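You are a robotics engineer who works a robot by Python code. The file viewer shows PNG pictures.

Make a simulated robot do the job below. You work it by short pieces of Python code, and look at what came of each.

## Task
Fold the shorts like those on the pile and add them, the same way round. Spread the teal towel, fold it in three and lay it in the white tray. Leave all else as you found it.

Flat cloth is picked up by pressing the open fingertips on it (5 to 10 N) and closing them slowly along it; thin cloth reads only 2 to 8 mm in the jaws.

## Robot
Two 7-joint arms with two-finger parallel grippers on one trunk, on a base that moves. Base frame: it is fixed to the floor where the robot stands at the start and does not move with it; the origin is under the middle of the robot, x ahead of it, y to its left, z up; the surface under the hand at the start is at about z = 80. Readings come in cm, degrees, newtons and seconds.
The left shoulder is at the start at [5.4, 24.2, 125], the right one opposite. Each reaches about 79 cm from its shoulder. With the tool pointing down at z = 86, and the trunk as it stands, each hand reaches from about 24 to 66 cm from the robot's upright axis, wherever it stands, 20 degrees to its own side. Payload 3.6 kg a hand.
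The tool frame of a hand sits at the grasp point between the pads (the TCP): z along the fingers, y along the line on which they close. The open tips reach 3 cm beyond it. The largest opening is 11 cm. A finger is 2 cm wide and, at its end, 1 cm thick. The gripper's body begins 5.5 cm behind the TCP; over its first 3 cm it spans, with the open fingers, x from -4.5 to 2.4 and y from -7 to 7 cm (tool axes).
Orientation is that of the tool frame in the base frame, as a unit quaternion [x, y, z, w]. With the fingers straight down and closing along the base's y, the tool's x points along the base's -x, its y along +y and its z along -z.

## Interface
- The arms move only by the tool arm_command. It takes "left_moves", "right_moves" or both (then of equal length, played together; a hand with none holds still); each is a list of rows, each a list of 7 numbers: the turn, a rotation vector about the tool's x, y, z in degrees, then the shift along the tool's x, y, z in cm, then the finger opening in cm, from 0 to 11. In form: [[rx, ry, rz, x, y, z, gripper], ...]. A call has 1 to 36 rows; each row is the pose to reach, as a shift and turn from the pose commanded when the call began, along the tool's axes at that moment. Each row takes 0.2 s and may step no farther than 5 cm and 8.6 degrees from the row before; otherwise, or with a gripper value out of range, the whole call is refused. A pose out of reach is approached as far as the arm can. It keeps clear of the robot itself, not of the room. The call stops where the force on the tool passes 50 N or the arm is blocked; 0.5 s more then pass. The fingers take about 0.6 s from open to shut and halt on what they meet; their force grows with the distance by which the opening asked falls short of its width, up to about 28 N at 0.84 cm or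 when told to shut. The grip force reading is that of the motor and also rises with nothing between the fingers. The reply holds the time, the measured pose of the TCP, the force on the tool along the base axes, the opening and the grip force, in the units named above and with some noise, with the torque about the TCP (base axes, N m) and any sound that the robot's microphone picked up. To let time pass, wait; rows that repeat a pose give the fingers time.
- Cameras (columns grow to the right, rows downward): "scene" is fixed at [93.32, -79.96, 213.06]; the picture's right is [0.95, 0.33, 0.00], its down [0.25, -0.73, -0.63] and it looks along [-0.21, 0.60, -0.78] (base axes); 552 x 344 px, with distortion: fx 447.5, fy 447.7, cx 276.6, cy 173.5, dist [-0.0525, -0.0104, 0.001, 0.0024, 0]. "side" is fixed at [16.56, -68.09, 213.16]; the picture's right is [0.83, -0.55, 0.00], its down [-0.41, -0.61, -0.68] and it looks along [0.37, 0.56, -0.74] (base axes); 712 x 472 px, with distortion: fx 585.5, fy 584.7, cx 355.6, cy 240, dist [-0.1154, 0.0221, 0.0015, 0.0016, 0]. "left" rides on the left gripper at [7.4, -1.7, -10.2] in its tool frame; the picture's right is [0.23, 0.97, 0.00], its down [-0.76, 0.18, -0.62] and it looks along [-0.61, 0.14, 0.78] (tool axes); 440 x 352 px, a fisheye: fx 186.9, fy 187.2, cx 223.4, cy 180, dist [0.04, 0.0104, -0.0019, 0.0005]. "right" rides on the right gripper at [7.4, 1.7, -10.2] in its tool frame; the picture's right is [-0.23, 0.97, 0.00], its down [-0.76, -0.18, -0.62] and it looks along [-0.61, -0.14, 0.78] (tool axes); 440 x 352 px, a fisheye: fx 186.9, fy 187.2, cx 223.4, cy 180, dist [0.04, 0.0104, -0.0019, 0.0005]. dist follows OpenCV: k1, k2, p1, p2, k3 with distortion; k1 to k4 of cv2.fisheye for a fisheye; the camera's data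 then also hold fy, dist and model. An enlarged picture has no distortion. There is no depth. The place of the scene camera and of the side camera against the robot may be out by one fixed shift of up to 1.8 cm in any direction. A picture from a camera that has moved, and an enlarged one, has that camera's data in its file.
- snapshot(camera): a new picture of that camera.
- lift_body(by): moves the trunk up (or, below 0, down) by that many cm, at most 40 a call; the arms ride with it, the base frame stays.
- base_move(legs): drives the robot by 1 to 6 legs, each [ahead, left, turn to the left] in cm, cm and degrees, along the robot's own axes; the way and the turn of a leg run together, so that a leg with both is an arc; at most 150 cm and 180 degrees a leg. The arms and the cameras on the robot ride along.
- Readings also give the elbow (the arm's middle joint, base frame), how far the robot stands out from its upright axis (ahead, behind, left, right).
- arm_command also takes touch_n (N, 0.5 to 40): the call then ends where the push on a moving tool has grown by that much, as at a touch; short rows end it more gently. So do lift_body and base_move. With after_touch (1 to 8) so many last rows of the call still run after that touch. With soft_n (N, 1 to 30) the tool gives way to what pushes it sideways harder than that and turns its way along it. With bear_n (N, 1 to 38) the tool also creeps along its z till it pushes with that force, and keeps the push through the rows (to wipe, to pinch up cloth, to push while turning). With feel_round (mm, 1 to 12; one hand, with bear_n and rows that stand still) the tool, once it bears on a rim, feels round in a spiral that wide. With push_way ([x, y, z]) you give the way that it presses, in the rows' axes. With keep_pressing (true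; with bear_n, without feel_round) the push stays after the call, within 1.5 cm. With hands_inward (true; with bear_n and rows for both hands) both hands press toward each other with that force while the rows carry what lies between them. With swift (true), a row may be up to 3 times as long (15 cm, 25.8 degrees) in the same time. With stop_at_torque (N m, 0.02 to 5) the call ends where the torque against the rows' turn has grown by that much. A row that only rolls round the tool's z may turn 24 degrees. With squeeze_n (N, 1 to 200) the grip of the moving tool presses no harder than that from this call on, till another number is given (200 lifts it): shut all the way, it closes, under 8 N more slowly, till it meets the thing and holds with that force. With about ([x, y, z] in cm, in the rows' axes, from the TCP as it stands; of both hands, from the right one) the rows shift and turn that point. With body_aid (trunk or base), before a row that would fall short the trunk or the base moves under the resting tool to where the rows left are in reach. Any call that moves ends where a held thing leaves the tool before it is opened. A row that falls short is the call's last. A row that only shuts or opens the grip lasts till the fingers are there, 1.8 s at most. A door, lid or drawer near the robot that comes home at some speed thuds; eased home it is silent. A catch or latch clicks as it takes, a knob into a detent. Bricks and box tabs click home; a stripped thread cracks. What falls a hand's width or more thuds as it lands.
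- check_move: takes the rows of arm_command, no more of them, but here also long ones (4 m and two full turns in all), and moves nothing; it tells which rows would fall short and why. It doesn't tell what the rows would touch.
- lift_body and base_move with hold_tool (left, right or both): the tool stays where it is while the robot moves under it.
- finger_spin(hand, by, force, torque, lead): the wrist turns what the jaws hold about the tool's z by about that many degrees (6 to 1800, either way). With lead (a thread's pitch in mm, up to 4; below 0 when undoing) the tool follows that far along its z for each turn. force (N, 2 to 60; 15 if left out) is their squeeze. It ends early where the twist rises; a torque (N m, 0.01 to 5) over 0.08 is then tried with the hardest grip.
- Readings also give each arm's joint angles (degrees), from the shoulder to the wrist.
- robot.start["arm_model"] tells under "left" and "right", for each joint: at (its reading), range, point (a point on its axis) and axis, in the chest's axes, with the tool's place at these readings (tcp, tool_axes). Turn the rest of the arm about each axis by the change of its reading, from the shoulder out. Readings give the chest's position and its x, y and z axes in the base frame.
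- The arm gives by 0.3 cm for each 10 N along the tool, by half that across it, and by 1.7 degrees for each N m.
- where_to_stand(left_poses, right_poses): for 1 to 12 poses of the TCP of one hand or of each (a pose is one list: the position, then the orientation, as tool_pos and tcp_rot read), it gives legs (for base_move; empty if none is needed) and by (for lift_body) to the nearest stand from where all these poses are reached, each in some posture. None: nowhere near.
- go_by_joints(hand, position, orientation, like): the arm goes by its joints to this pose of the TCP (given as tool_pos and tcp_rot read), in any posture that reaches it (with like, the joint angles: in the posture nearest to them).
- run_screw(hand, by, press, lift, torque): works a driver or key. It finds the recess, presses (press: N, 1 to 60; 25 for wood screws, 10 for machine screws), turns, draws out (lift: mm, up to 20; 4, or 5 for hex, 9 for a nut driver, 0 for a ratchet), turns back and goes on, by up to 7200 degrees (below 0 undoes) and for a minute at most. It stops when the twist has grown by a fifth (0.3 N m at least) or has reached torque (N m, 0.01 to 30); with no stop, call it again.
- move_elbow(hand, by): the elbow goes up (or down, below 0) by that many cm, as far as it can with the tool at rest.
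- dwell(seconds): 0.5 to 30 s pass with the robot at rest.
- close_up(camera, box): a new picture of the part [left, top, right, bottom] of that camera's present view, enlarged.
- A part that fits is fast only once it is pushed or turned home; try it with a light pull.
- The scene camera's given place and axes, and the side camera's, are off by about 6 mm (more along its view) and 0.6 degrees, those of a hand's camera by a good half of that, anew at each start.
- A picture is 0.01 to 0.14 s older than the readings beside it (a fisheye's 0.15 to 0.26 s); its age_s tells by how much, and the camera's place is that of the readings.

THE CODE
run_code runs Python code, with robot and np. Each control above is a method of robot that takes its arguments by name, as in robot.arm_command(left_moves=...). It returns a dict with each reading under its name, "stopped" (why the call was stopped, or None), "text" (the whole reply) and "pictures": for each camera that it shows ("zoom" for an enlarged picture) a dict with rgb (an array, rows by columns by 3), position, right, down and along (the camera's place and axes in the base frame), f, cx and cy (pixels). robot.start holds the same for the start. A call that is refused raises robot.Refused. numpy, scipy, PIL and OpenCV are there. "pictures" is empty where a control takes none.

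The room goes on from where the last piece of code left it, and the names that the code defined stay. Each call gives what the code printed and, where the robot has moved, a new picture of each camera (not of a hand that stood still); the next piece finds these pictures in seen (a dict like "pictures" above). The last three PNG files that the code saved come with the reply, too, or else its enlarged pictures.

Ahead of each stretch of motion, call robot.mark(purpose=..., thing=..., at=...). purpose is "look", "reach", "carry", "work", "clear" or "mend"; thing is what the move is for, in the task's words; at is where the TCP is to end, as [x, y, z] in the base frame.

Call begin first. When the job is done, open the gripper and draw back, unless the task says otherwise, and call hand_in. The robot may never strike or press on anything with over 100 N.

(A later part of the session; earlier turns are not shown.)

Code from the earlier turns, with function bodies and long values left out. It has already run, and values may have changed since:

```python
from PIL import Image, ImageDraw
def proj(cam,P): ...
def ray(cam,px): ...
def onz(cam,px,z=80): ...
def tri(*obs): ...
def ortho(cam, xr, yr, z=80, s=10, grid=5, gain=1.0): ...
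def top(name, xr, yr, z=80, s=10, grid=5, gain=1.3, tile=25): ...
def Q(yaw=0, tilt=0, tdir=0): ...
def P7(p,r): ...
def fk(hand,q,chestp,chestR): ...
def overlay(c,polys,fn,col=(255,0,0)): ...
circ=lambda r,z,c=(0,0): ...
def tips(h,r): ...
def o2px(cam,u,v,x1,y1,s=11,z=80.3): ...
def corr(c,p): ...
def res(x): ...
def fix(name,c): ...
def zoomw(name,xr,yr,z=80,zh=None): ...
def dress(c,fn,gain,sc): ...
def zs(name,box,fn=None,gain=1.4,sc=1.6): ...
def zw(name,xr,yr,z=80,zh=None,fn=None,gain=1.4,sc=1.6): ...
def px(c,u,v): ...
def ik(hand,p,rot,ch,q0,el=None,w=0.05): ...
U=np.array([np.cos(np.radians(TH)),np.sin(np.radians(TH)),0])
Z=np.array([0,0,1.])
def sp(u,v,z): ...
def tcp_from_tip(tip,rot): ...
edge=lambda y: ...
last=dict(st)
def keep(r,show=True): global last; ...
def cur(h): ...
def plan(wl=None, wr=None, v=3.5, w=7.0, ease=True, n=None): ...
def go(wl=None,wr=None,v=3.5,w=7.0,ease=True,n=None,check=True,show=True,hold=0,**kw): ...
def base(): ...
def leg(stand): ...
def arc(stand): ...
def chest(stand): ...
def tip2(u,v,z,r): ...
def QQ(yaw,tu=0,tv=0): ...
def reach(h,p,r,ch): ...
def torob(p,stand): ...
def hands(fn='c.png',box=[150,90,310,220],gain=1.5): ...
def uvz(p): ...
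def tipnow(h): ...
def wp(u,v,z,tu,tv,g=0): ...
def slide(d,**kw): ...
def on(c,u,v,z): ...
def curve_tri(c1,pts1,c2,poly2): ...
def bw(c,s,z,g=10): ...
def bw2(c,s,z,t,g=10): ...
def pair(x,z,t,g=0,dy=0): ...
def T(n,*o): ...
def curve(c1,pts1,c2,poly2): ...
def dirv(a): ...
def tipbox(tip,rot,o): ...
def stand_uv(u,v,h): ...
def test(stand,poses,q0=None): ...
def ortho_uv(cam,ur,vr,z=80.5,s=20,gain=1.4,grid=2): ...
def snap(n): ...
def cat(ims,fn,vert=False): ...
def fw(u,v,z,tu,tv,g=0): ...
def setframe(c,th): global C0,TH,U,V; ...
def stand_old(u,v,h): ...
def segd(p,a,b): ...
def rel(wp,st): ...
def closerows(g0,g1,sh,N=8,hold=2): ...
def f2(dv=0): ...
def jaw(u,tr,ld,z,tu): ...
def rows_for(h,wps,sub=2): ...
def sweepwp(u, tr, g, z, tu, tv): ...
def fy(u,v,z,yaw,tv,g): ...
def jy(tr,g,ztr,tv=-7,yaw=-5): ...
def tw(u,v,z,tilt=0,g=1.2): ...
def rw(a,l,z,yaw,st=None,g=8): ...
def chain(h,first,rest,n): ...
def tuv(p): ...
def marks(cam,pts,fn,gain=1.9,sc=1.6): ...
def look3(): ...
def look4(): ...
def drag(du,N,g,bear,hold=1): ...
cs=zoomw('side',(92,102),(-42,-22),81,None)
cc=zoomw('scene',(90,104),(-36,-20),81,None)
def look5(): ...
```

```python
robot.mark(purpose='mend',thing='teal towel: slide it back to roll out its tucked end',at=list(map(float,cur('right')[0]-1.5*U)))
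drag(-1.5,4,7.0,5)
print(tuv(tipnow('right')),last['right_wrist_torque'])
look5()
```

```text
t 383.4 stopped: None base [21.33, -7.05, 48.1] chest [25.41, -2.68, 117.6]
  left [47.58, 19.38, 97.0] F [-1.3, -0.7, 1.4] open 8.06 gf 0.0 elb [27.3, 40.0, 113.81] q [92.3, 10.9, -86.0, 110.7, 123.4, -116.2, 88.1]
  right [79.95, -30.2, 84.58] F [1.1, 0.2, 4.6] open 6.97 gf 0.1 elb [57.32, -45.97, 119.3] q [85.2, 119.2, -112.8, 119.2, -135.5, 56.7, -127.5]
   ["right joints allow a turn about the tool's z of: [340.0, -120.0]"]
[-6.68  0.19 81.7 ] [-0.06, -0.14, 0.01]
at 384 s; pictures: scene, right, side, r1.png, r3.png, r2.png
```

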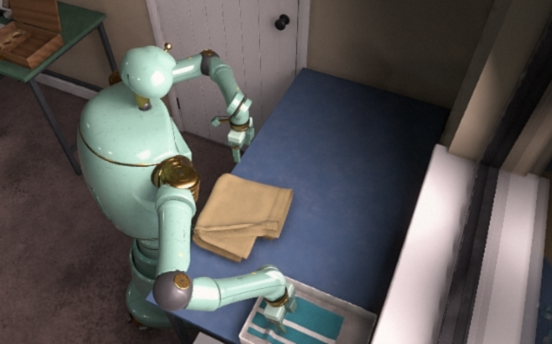

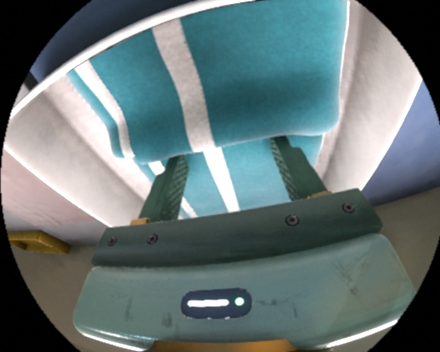

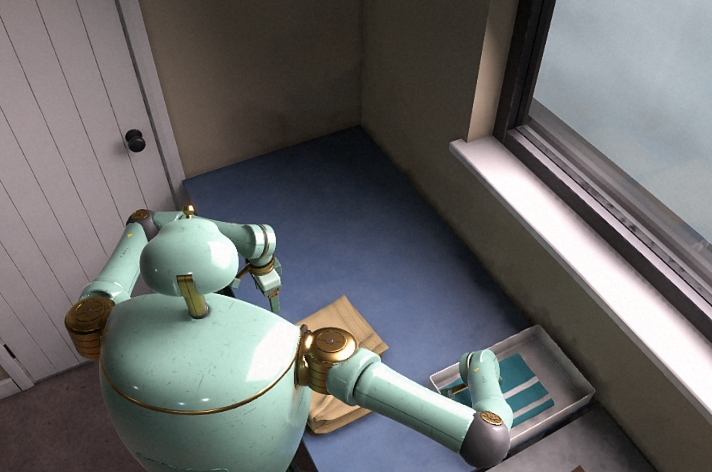

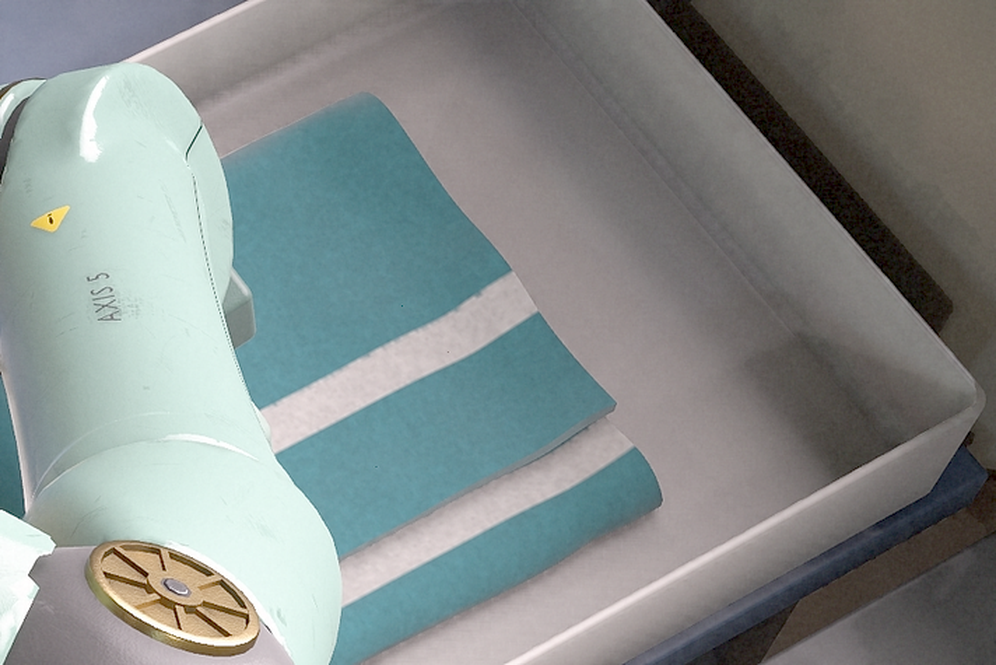

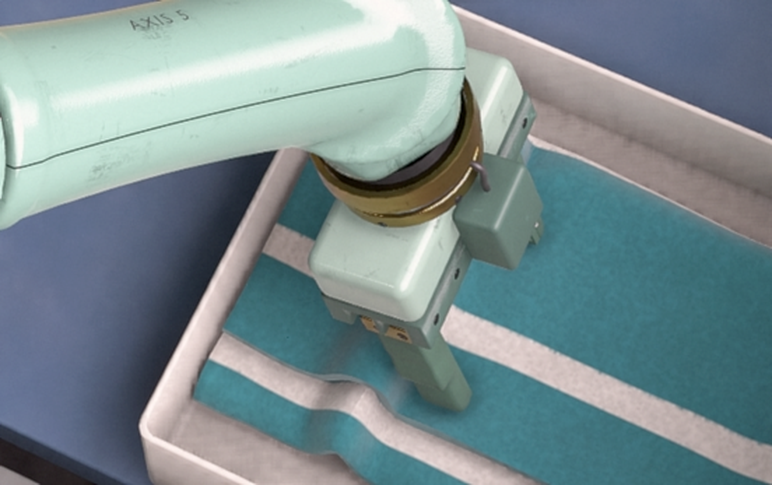

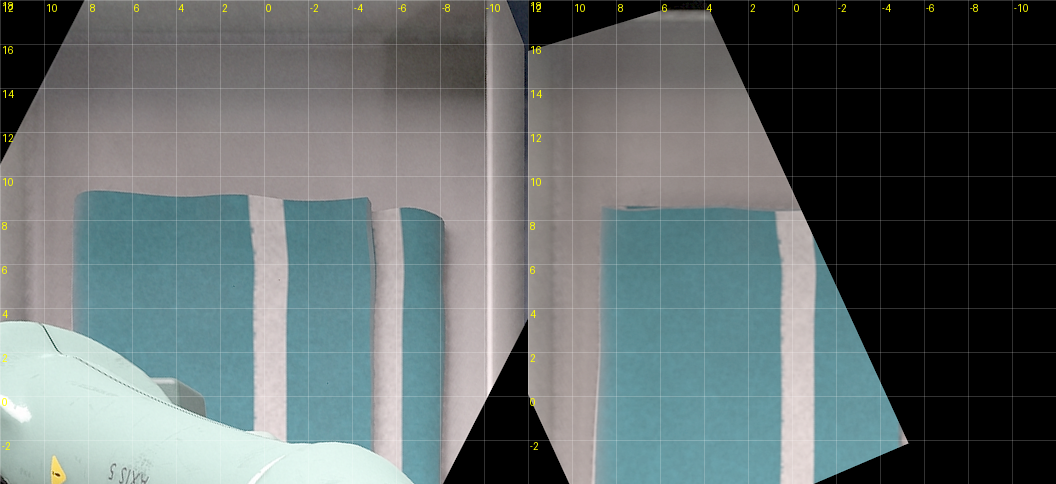

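```python
wps=[fw(-5.6,0.2,84.0,16,0,7.0),fw(1,0.25,84.8,16,0,7.4),fw(7.3,0.3,83.5,16,0,7.6),fw(7.5,0.3,81.85,16,0,7.6)]
robot.mark(purpose='mend',thing='teal towel: draw it flat to the middle of the tray',at=list(map(float,fw(13.1,0.3,81.6,16,0,7.6)[0])))
r=go(None,wps,v=2.4,w=5,hold=0)
if r is not None and not r['stopped']:
    rr=cur('right')[1]; pw=[float(x) for x in rr.inv().apply(-Z)]
    r=keep(robot.arm_command(right_moves=[[0,0,0,0,0,0,7.6]]*4,bear_n=5,push_way=pw))
    print(tuv(tipnow('right')),last['right_wrist_torque'])
    if last['right_force'][2]>2.5:
        drag(4.2,10,7.6,5,hold=0)
print(tuv(tipnow('right')),last['right_wrist_torque'])
cs=zoomw('side',(72,103),(-45,-18),81,None); dress(cs,'r1.png',1.5,1.5)
cn=zoomw('scene',(68,92),(-42,-18),81,None); dress(cn,'r3.png',1.2,1.4)
```

```text
t 386.1 stopped: None base [21.33, -7.05, 48.1] chest [25.37, -2.7, 117.73]
  left [47.56, 19.39, 97.01] F [-1.8, -0.3, 1.5] open 8.06 gf 0.1 elb [27.21, 40.0, 113.91] q [92.0, 10.9, -86.0, 110.6, 123.1, -116.2, 88.0]
  right [93.99, -31.61, 84.69] F [-0.1, -0.4, 4.3] open 7.58 gf 0.1 elb [65.7, -40.6, 117.4] q [83.9, 100.6, -106.4, 84.0, -110.3, 55.1, -151.9]
   ["right joints allow a turn about the tool's z of: [330.0, -20.0]"]
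t 387.2 stopped: None base [21.33, -7.05, 48.1] chest [25.37, -2.69, 117.72]
  left [47.57, 19.39, 97.0] F [-2.0, -0.7, 1.6] open 8.06 gf 0.2 elb [27.21, 40.0, 113.91] q [92.0, 10.9, -86.0, 110.6, 123.1, -116.2, 88.0]
  right [94.01, -31.6, 84.64] F [-1.5, -0.4, 5.1] open 7.58 gf 0.1 elb [65.7, -40.6, 117.4] q [83.8, 100.5, -106.5, 84.0, -110.2, 55.0, -151.8]
   ["right joints allow a turn about the tool's z of: [330.0, -20.0]"]
[ 7.42  0.31 81.75] [-0.01, -0.09, 0.02]
t 389.7 stopped: None base [21.33, -7.05, 48.1] chest [25.36, -2.68, 117.72]
  left [47.55, 19.4, 97.01] F [-1.7, 0.1, 1.4] open 8.06 gf 0.0 elb [27.21, 40.0, 113.91] q [92.0, 10.9, -86.0, 110.6, 123.1, -116.2, 88.0]
  right [98.1, -32.05, 84.67] F [-2.0, 0.3, 4.7] open 7.58 gf 0.0 elb [68.3, -38.0, 116.41] q [83.7, 93.6, -106.3, 70.1, -101.6, 55.5, -161.8]
   ["right joints allow a turn about the tool's z of: [330.0, -10.0]"]
[11.53  0.3  81.78] [0.02, -0.03, 0.02]
at 390 s; pictures: scene, right, side, r1.png, r3.png
```

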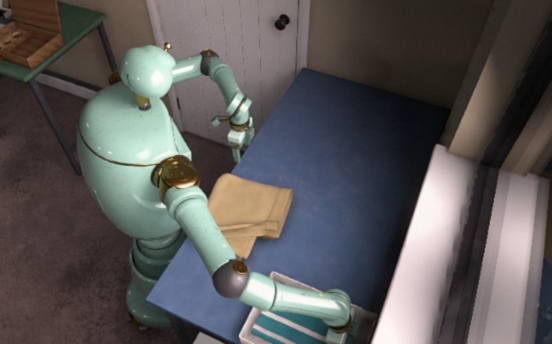

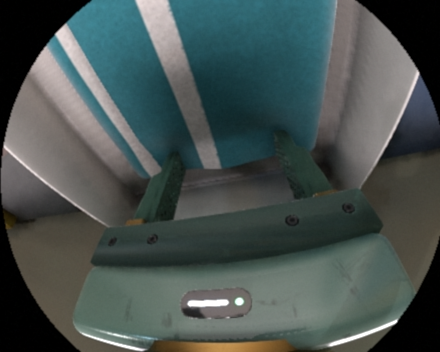

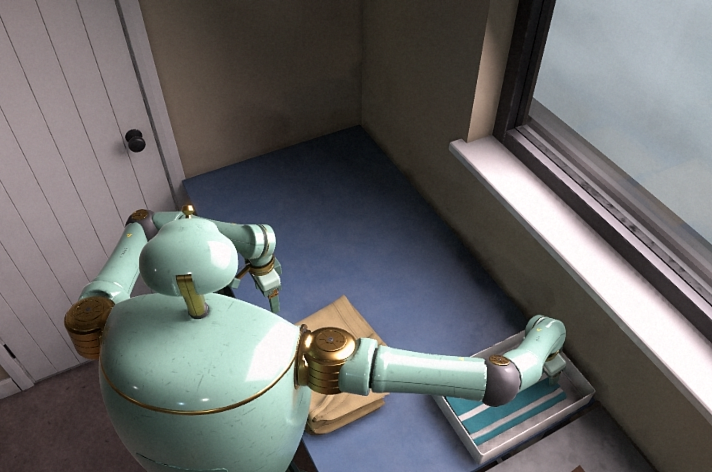

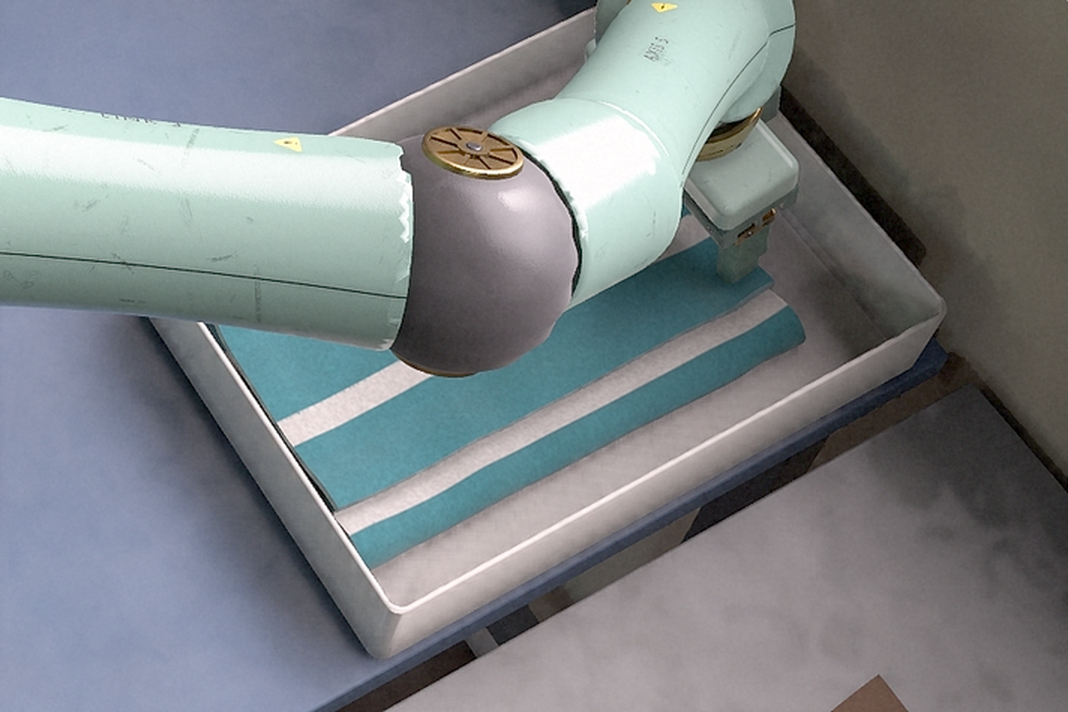

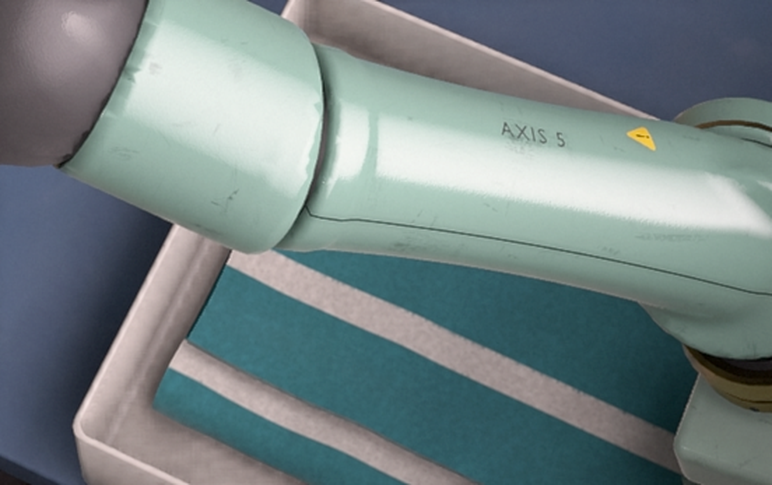

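```python
drag(1.4,4,7.6,5,hold=0)
print(tuv(tipnow('right')))
u0=tuv(tipnow('right'))[0]
wps=[fw(u0-0.1,0.3,84.2,16,0,7.6),fw(7,0.3,91,16,0,8),fw(-8,0.3,97,12,0,8),fw(-25,0,100,5,0,8)]
robot.mark(purpose='clear',thing='teal towel',at=list(map(float,wps[-1][0])))
r=go(None,wps,v=3.5,w=6)
cs=zoomw('side',(70,104),(-45,-17),81,86); dress(cs,'r1.png',1.5,1.5)
cn=zoomw('scene',(68,104),(-44,-17),81,86); dress(cn,'r2.png',1.3,1.6)
```

```text
t 391.0 stopped: None base [21.33, -7.05, 48.1] chest [25.35, -2.69, 117.73]
  left [47.55, 19.39, 97.01] F [-1.6, -0.6, 1.1] open 8.06 gf 0.1 elb [27.21, 40.0, 113.91] q [92.0, 10.9, -86.0, 110.6, 123.2, -116.2, 88.0]
  right [99.55, -32.15, 84.59] F [-2.4, 0.0, 5.8] open 7.58 gf 0.1 elb [69.2, -36.81, 115.99] q [83.3, 90.7, -106.4, 64.6, -98.2, 55.6, -165.7]
   ["right joints allow a turn about the tool's z of: [330.0, 0.0]"]
[12.99  0.36 81.7 ]
NOT RUN right hand would fall short: row 14, 15, 16, 17 (row 14: joint 2, 4 at its end (1 is at the shoulder); short by 1.7 cm and 1.0 degrees; the last pose is in reach with the trunk moved by -15.0 cm; with body_aid the robot looks for a place from which the rows are in reach)
at 391 s; pictures: scene, right, side, r1.png, r2.png
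```

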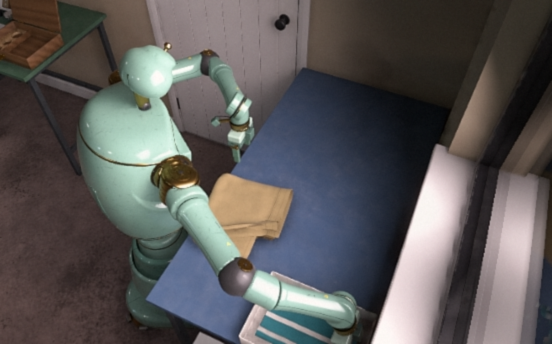

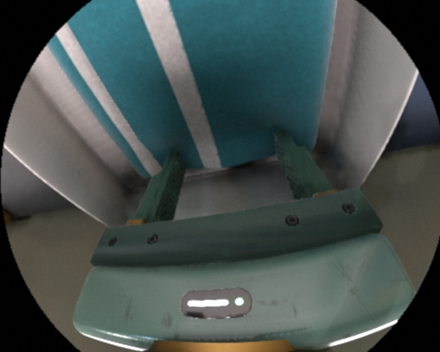

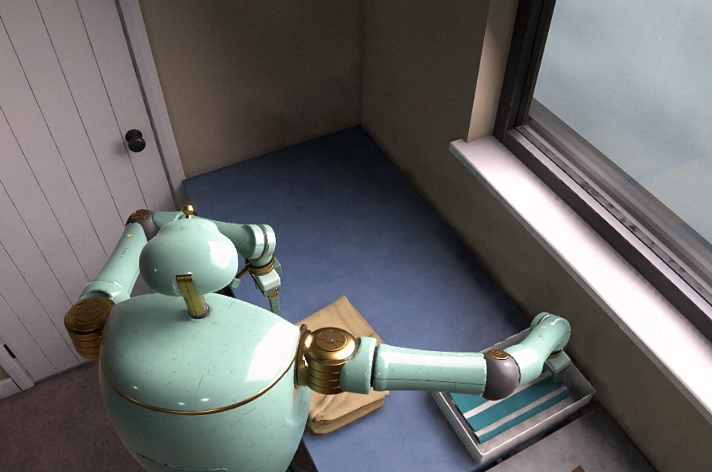

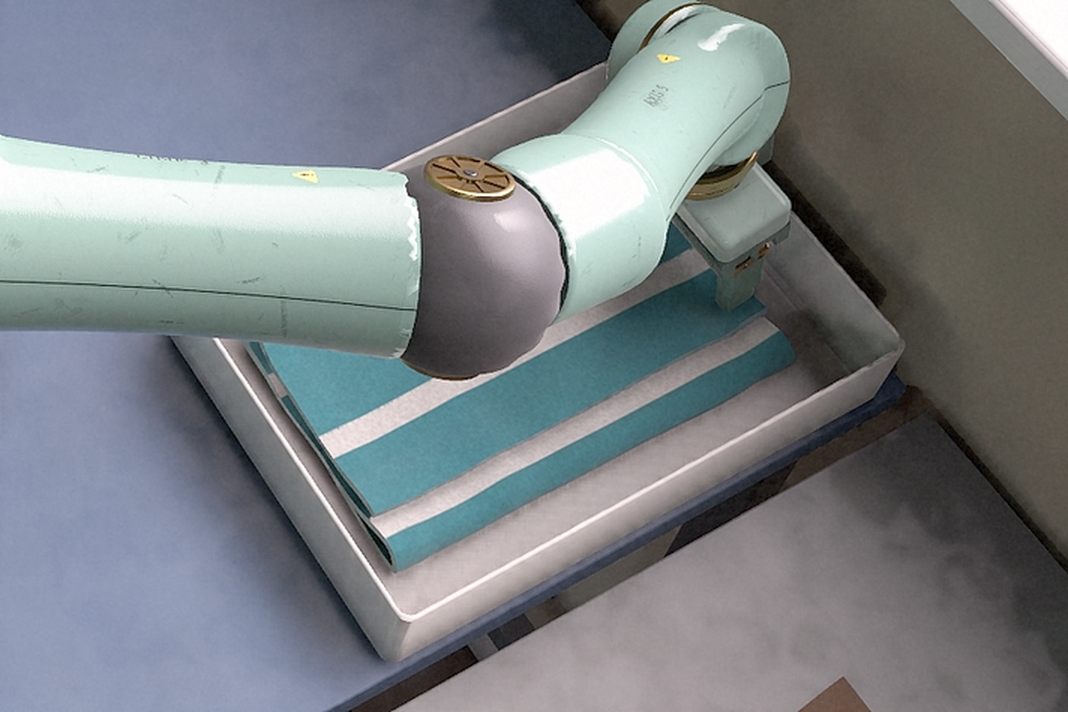

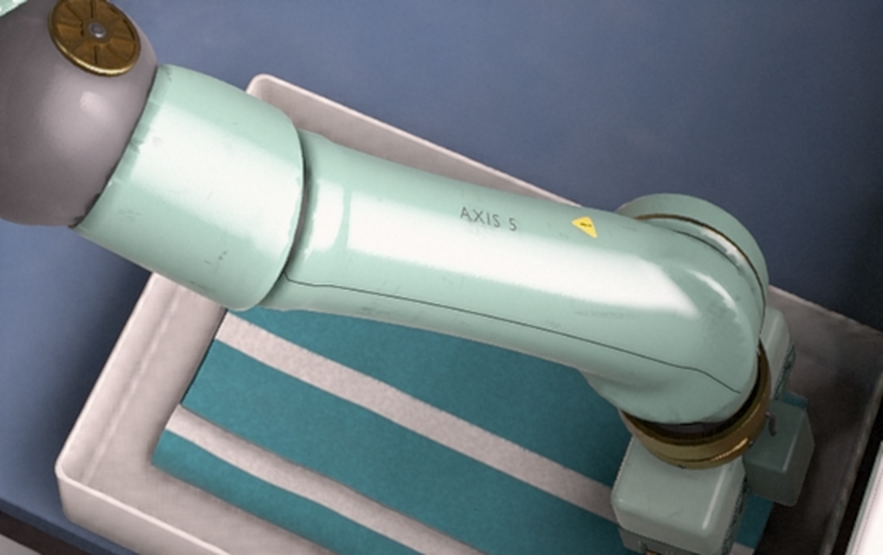

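```python
for end in [(-6,22,100),(-6,18,98),(-4,20,96)]:
    wps=[fw(u0-0.1,0.3,84.2,16,0,7.6),fw(8,1.5,91,16,0,8),fw(*end,14,0,8)]
    m=plan(None,wps,3.5,6); t=robot.check_move(**m)['text']; print(end,t)
    if 'every row is in reach' in t: break
robot.mark(purpose='clear',thing='teal towel',at=list(map(float,wps[-1][0])))
r=go(None,wps,v=3.5,w=6)
cs=zoomw('side',(70,104),(-45,-17),81,86); dress(cs,'r1.png',1.5,1.5)
cn=zoomw('scene',(68,104),(-44,-17),81,86); dress(cn,'r2.png',1.3,1.6)
cp=zoomw('scene',(38,74),(-22,20),82,87); dress(cp,'r3.png',1.3,1.6)
```

```text
(-6, 22, 100) every row is in reach
t 394.4 stopped: None base [21.33, -7.05, 48.1] chest [25.43, -2.68, 117.64]
  left [47.61, 19.37, 96.99] F [-1.3, -0.5, 1.4] open 8.06 gf 0.0 elb [27.29, 40.01, 113.9] q [92.2, 10.9, -86.0, 110.6, 123.3, -116.2, 88.1]
  right [82.94, -8.67, 102.72] F [-0.8, -0.3, 0.1] open 7.89 gf 0.1 elb [70.0, -35.82, 117.6] q [84.4, 89.1, -67.7, 120.3, -140.0, 117.2, -135.3]
   ["right joints allow a turn about the tool's z of: [300.0, -30.0]"]
at 394 s; pictures: scene, right, side, r1.png, r2.png, r3.png
```

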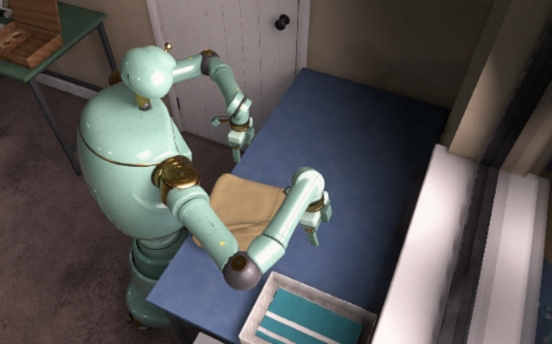

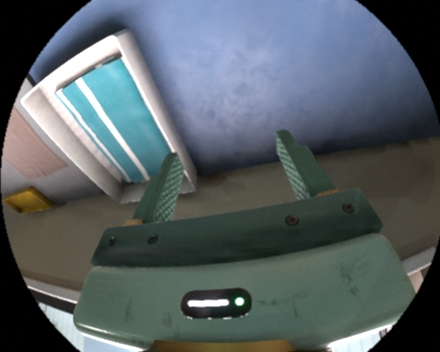

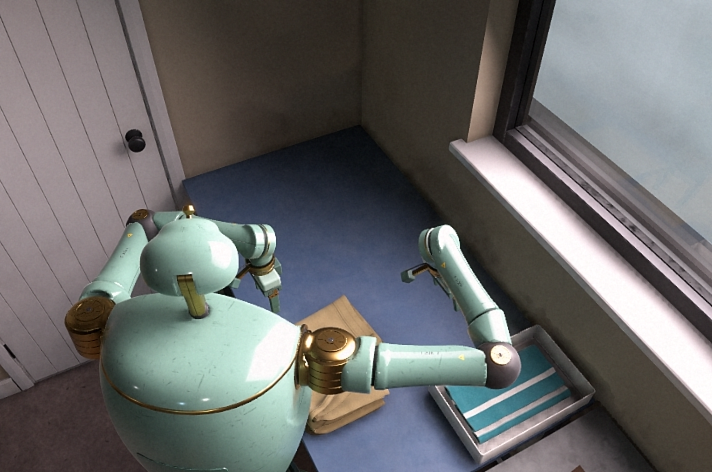

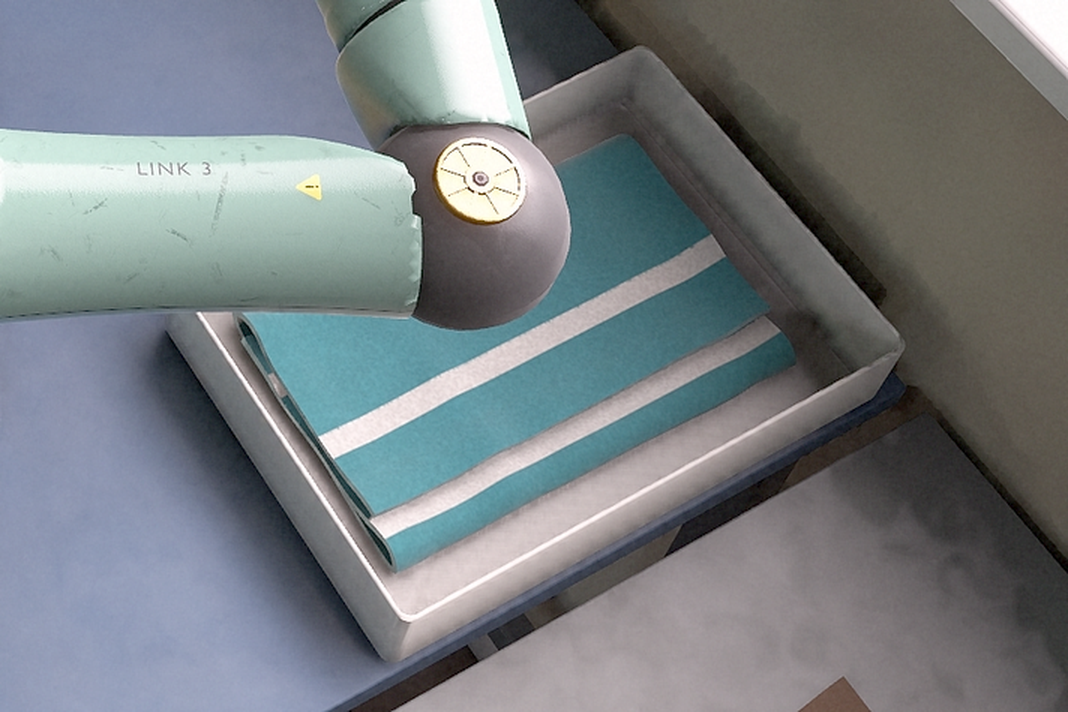

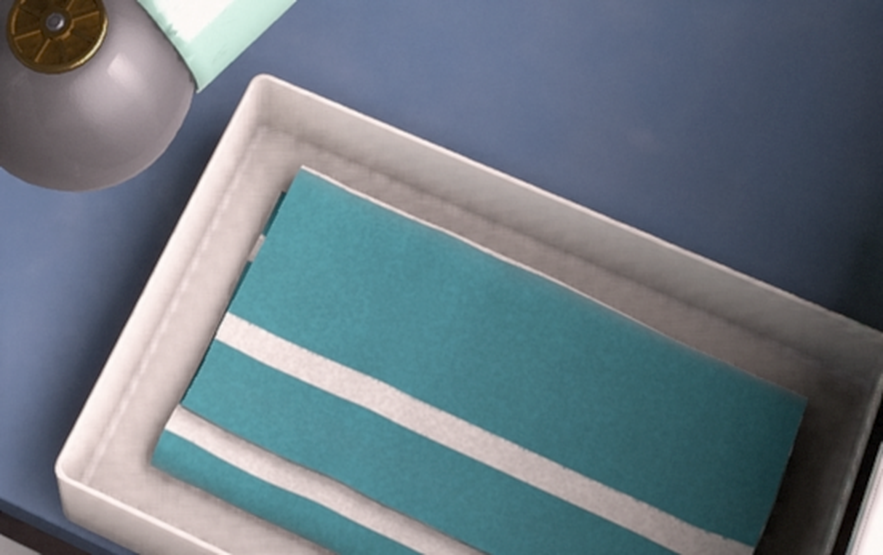

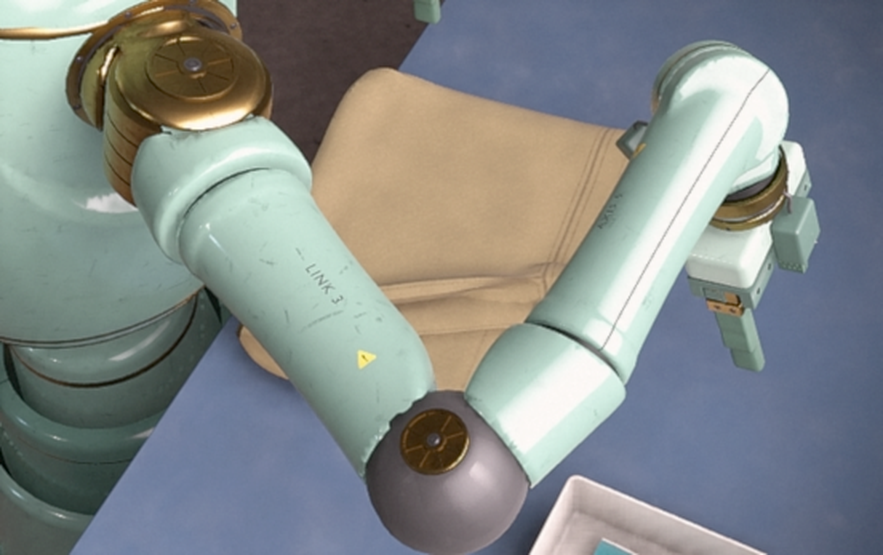

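```python
st=robot.start['pictures']
a=[Image.fromarray(st['side']['rgb']),Image.fromarray(robot.snapshot(camera='side')['pictures']['side']['rgb'])]
cat(a,'r1.png')
a=[Image.fromarray(st['scene']['rgb']),Image.fromarray(robot.snapshot(camera='scene')['pictures']['scene']['rgb'])]
cat([i.resize((828,516),Image.BICUBIC) for i in a],'r2.png')
cat([ortho_uv(c,(-19,19),(-14,14),z=81.8,s=18,gain=1.4) for c in (cs,cn)],'r3.png')
```

```text
at 394 s; pictures: r1.png, r2.png, r3.png
```

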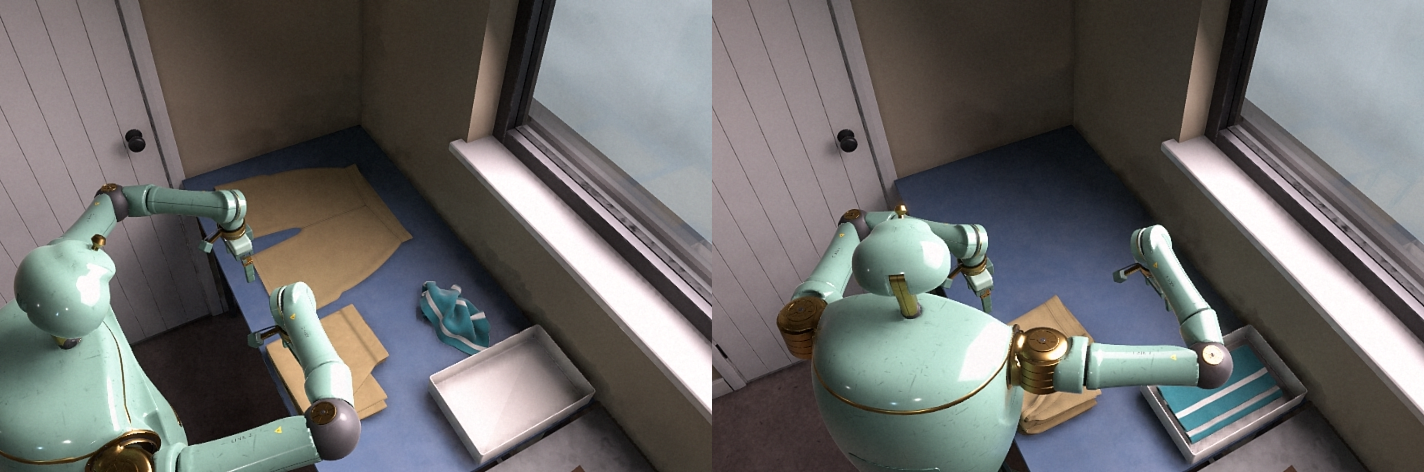

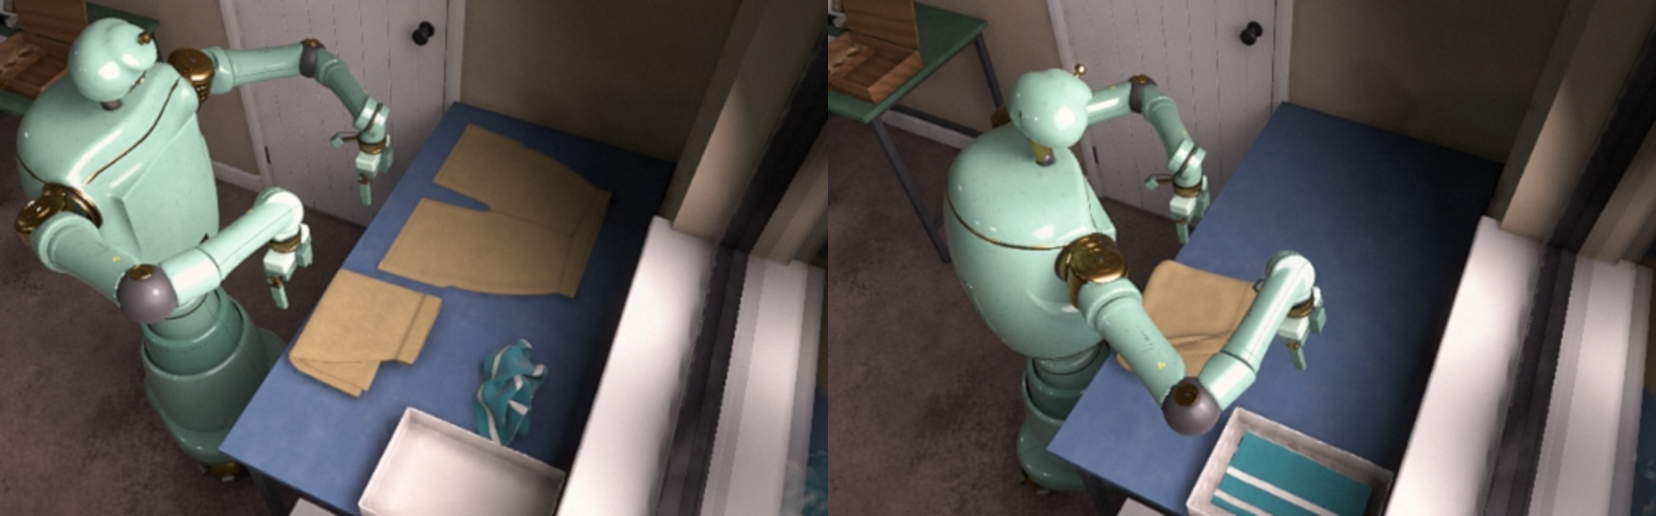

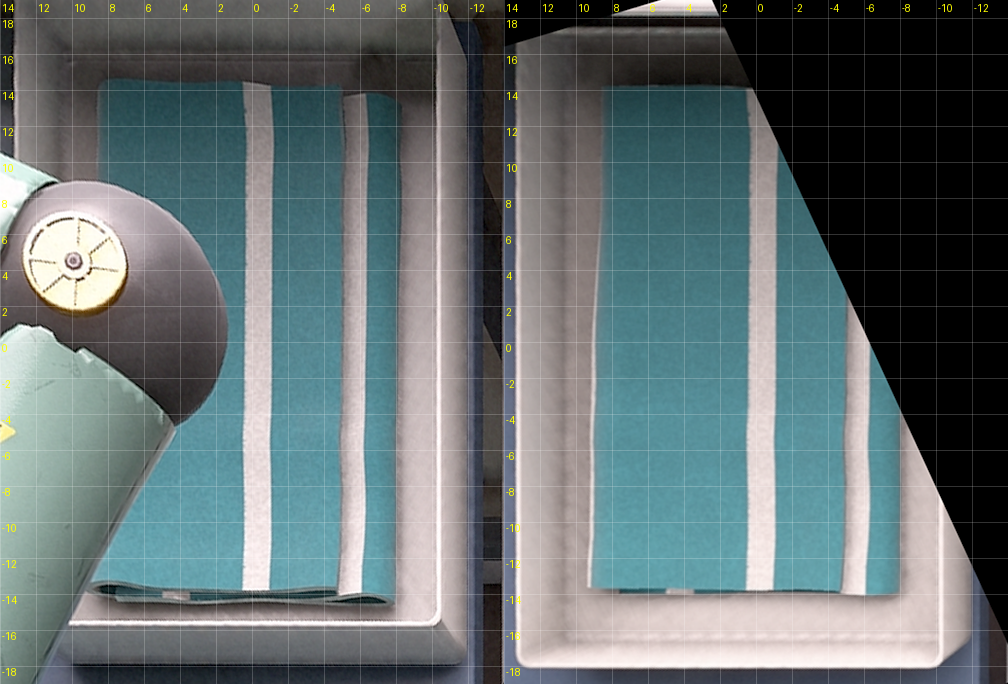

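Request:
hand_in()

```text
Handed in.
```

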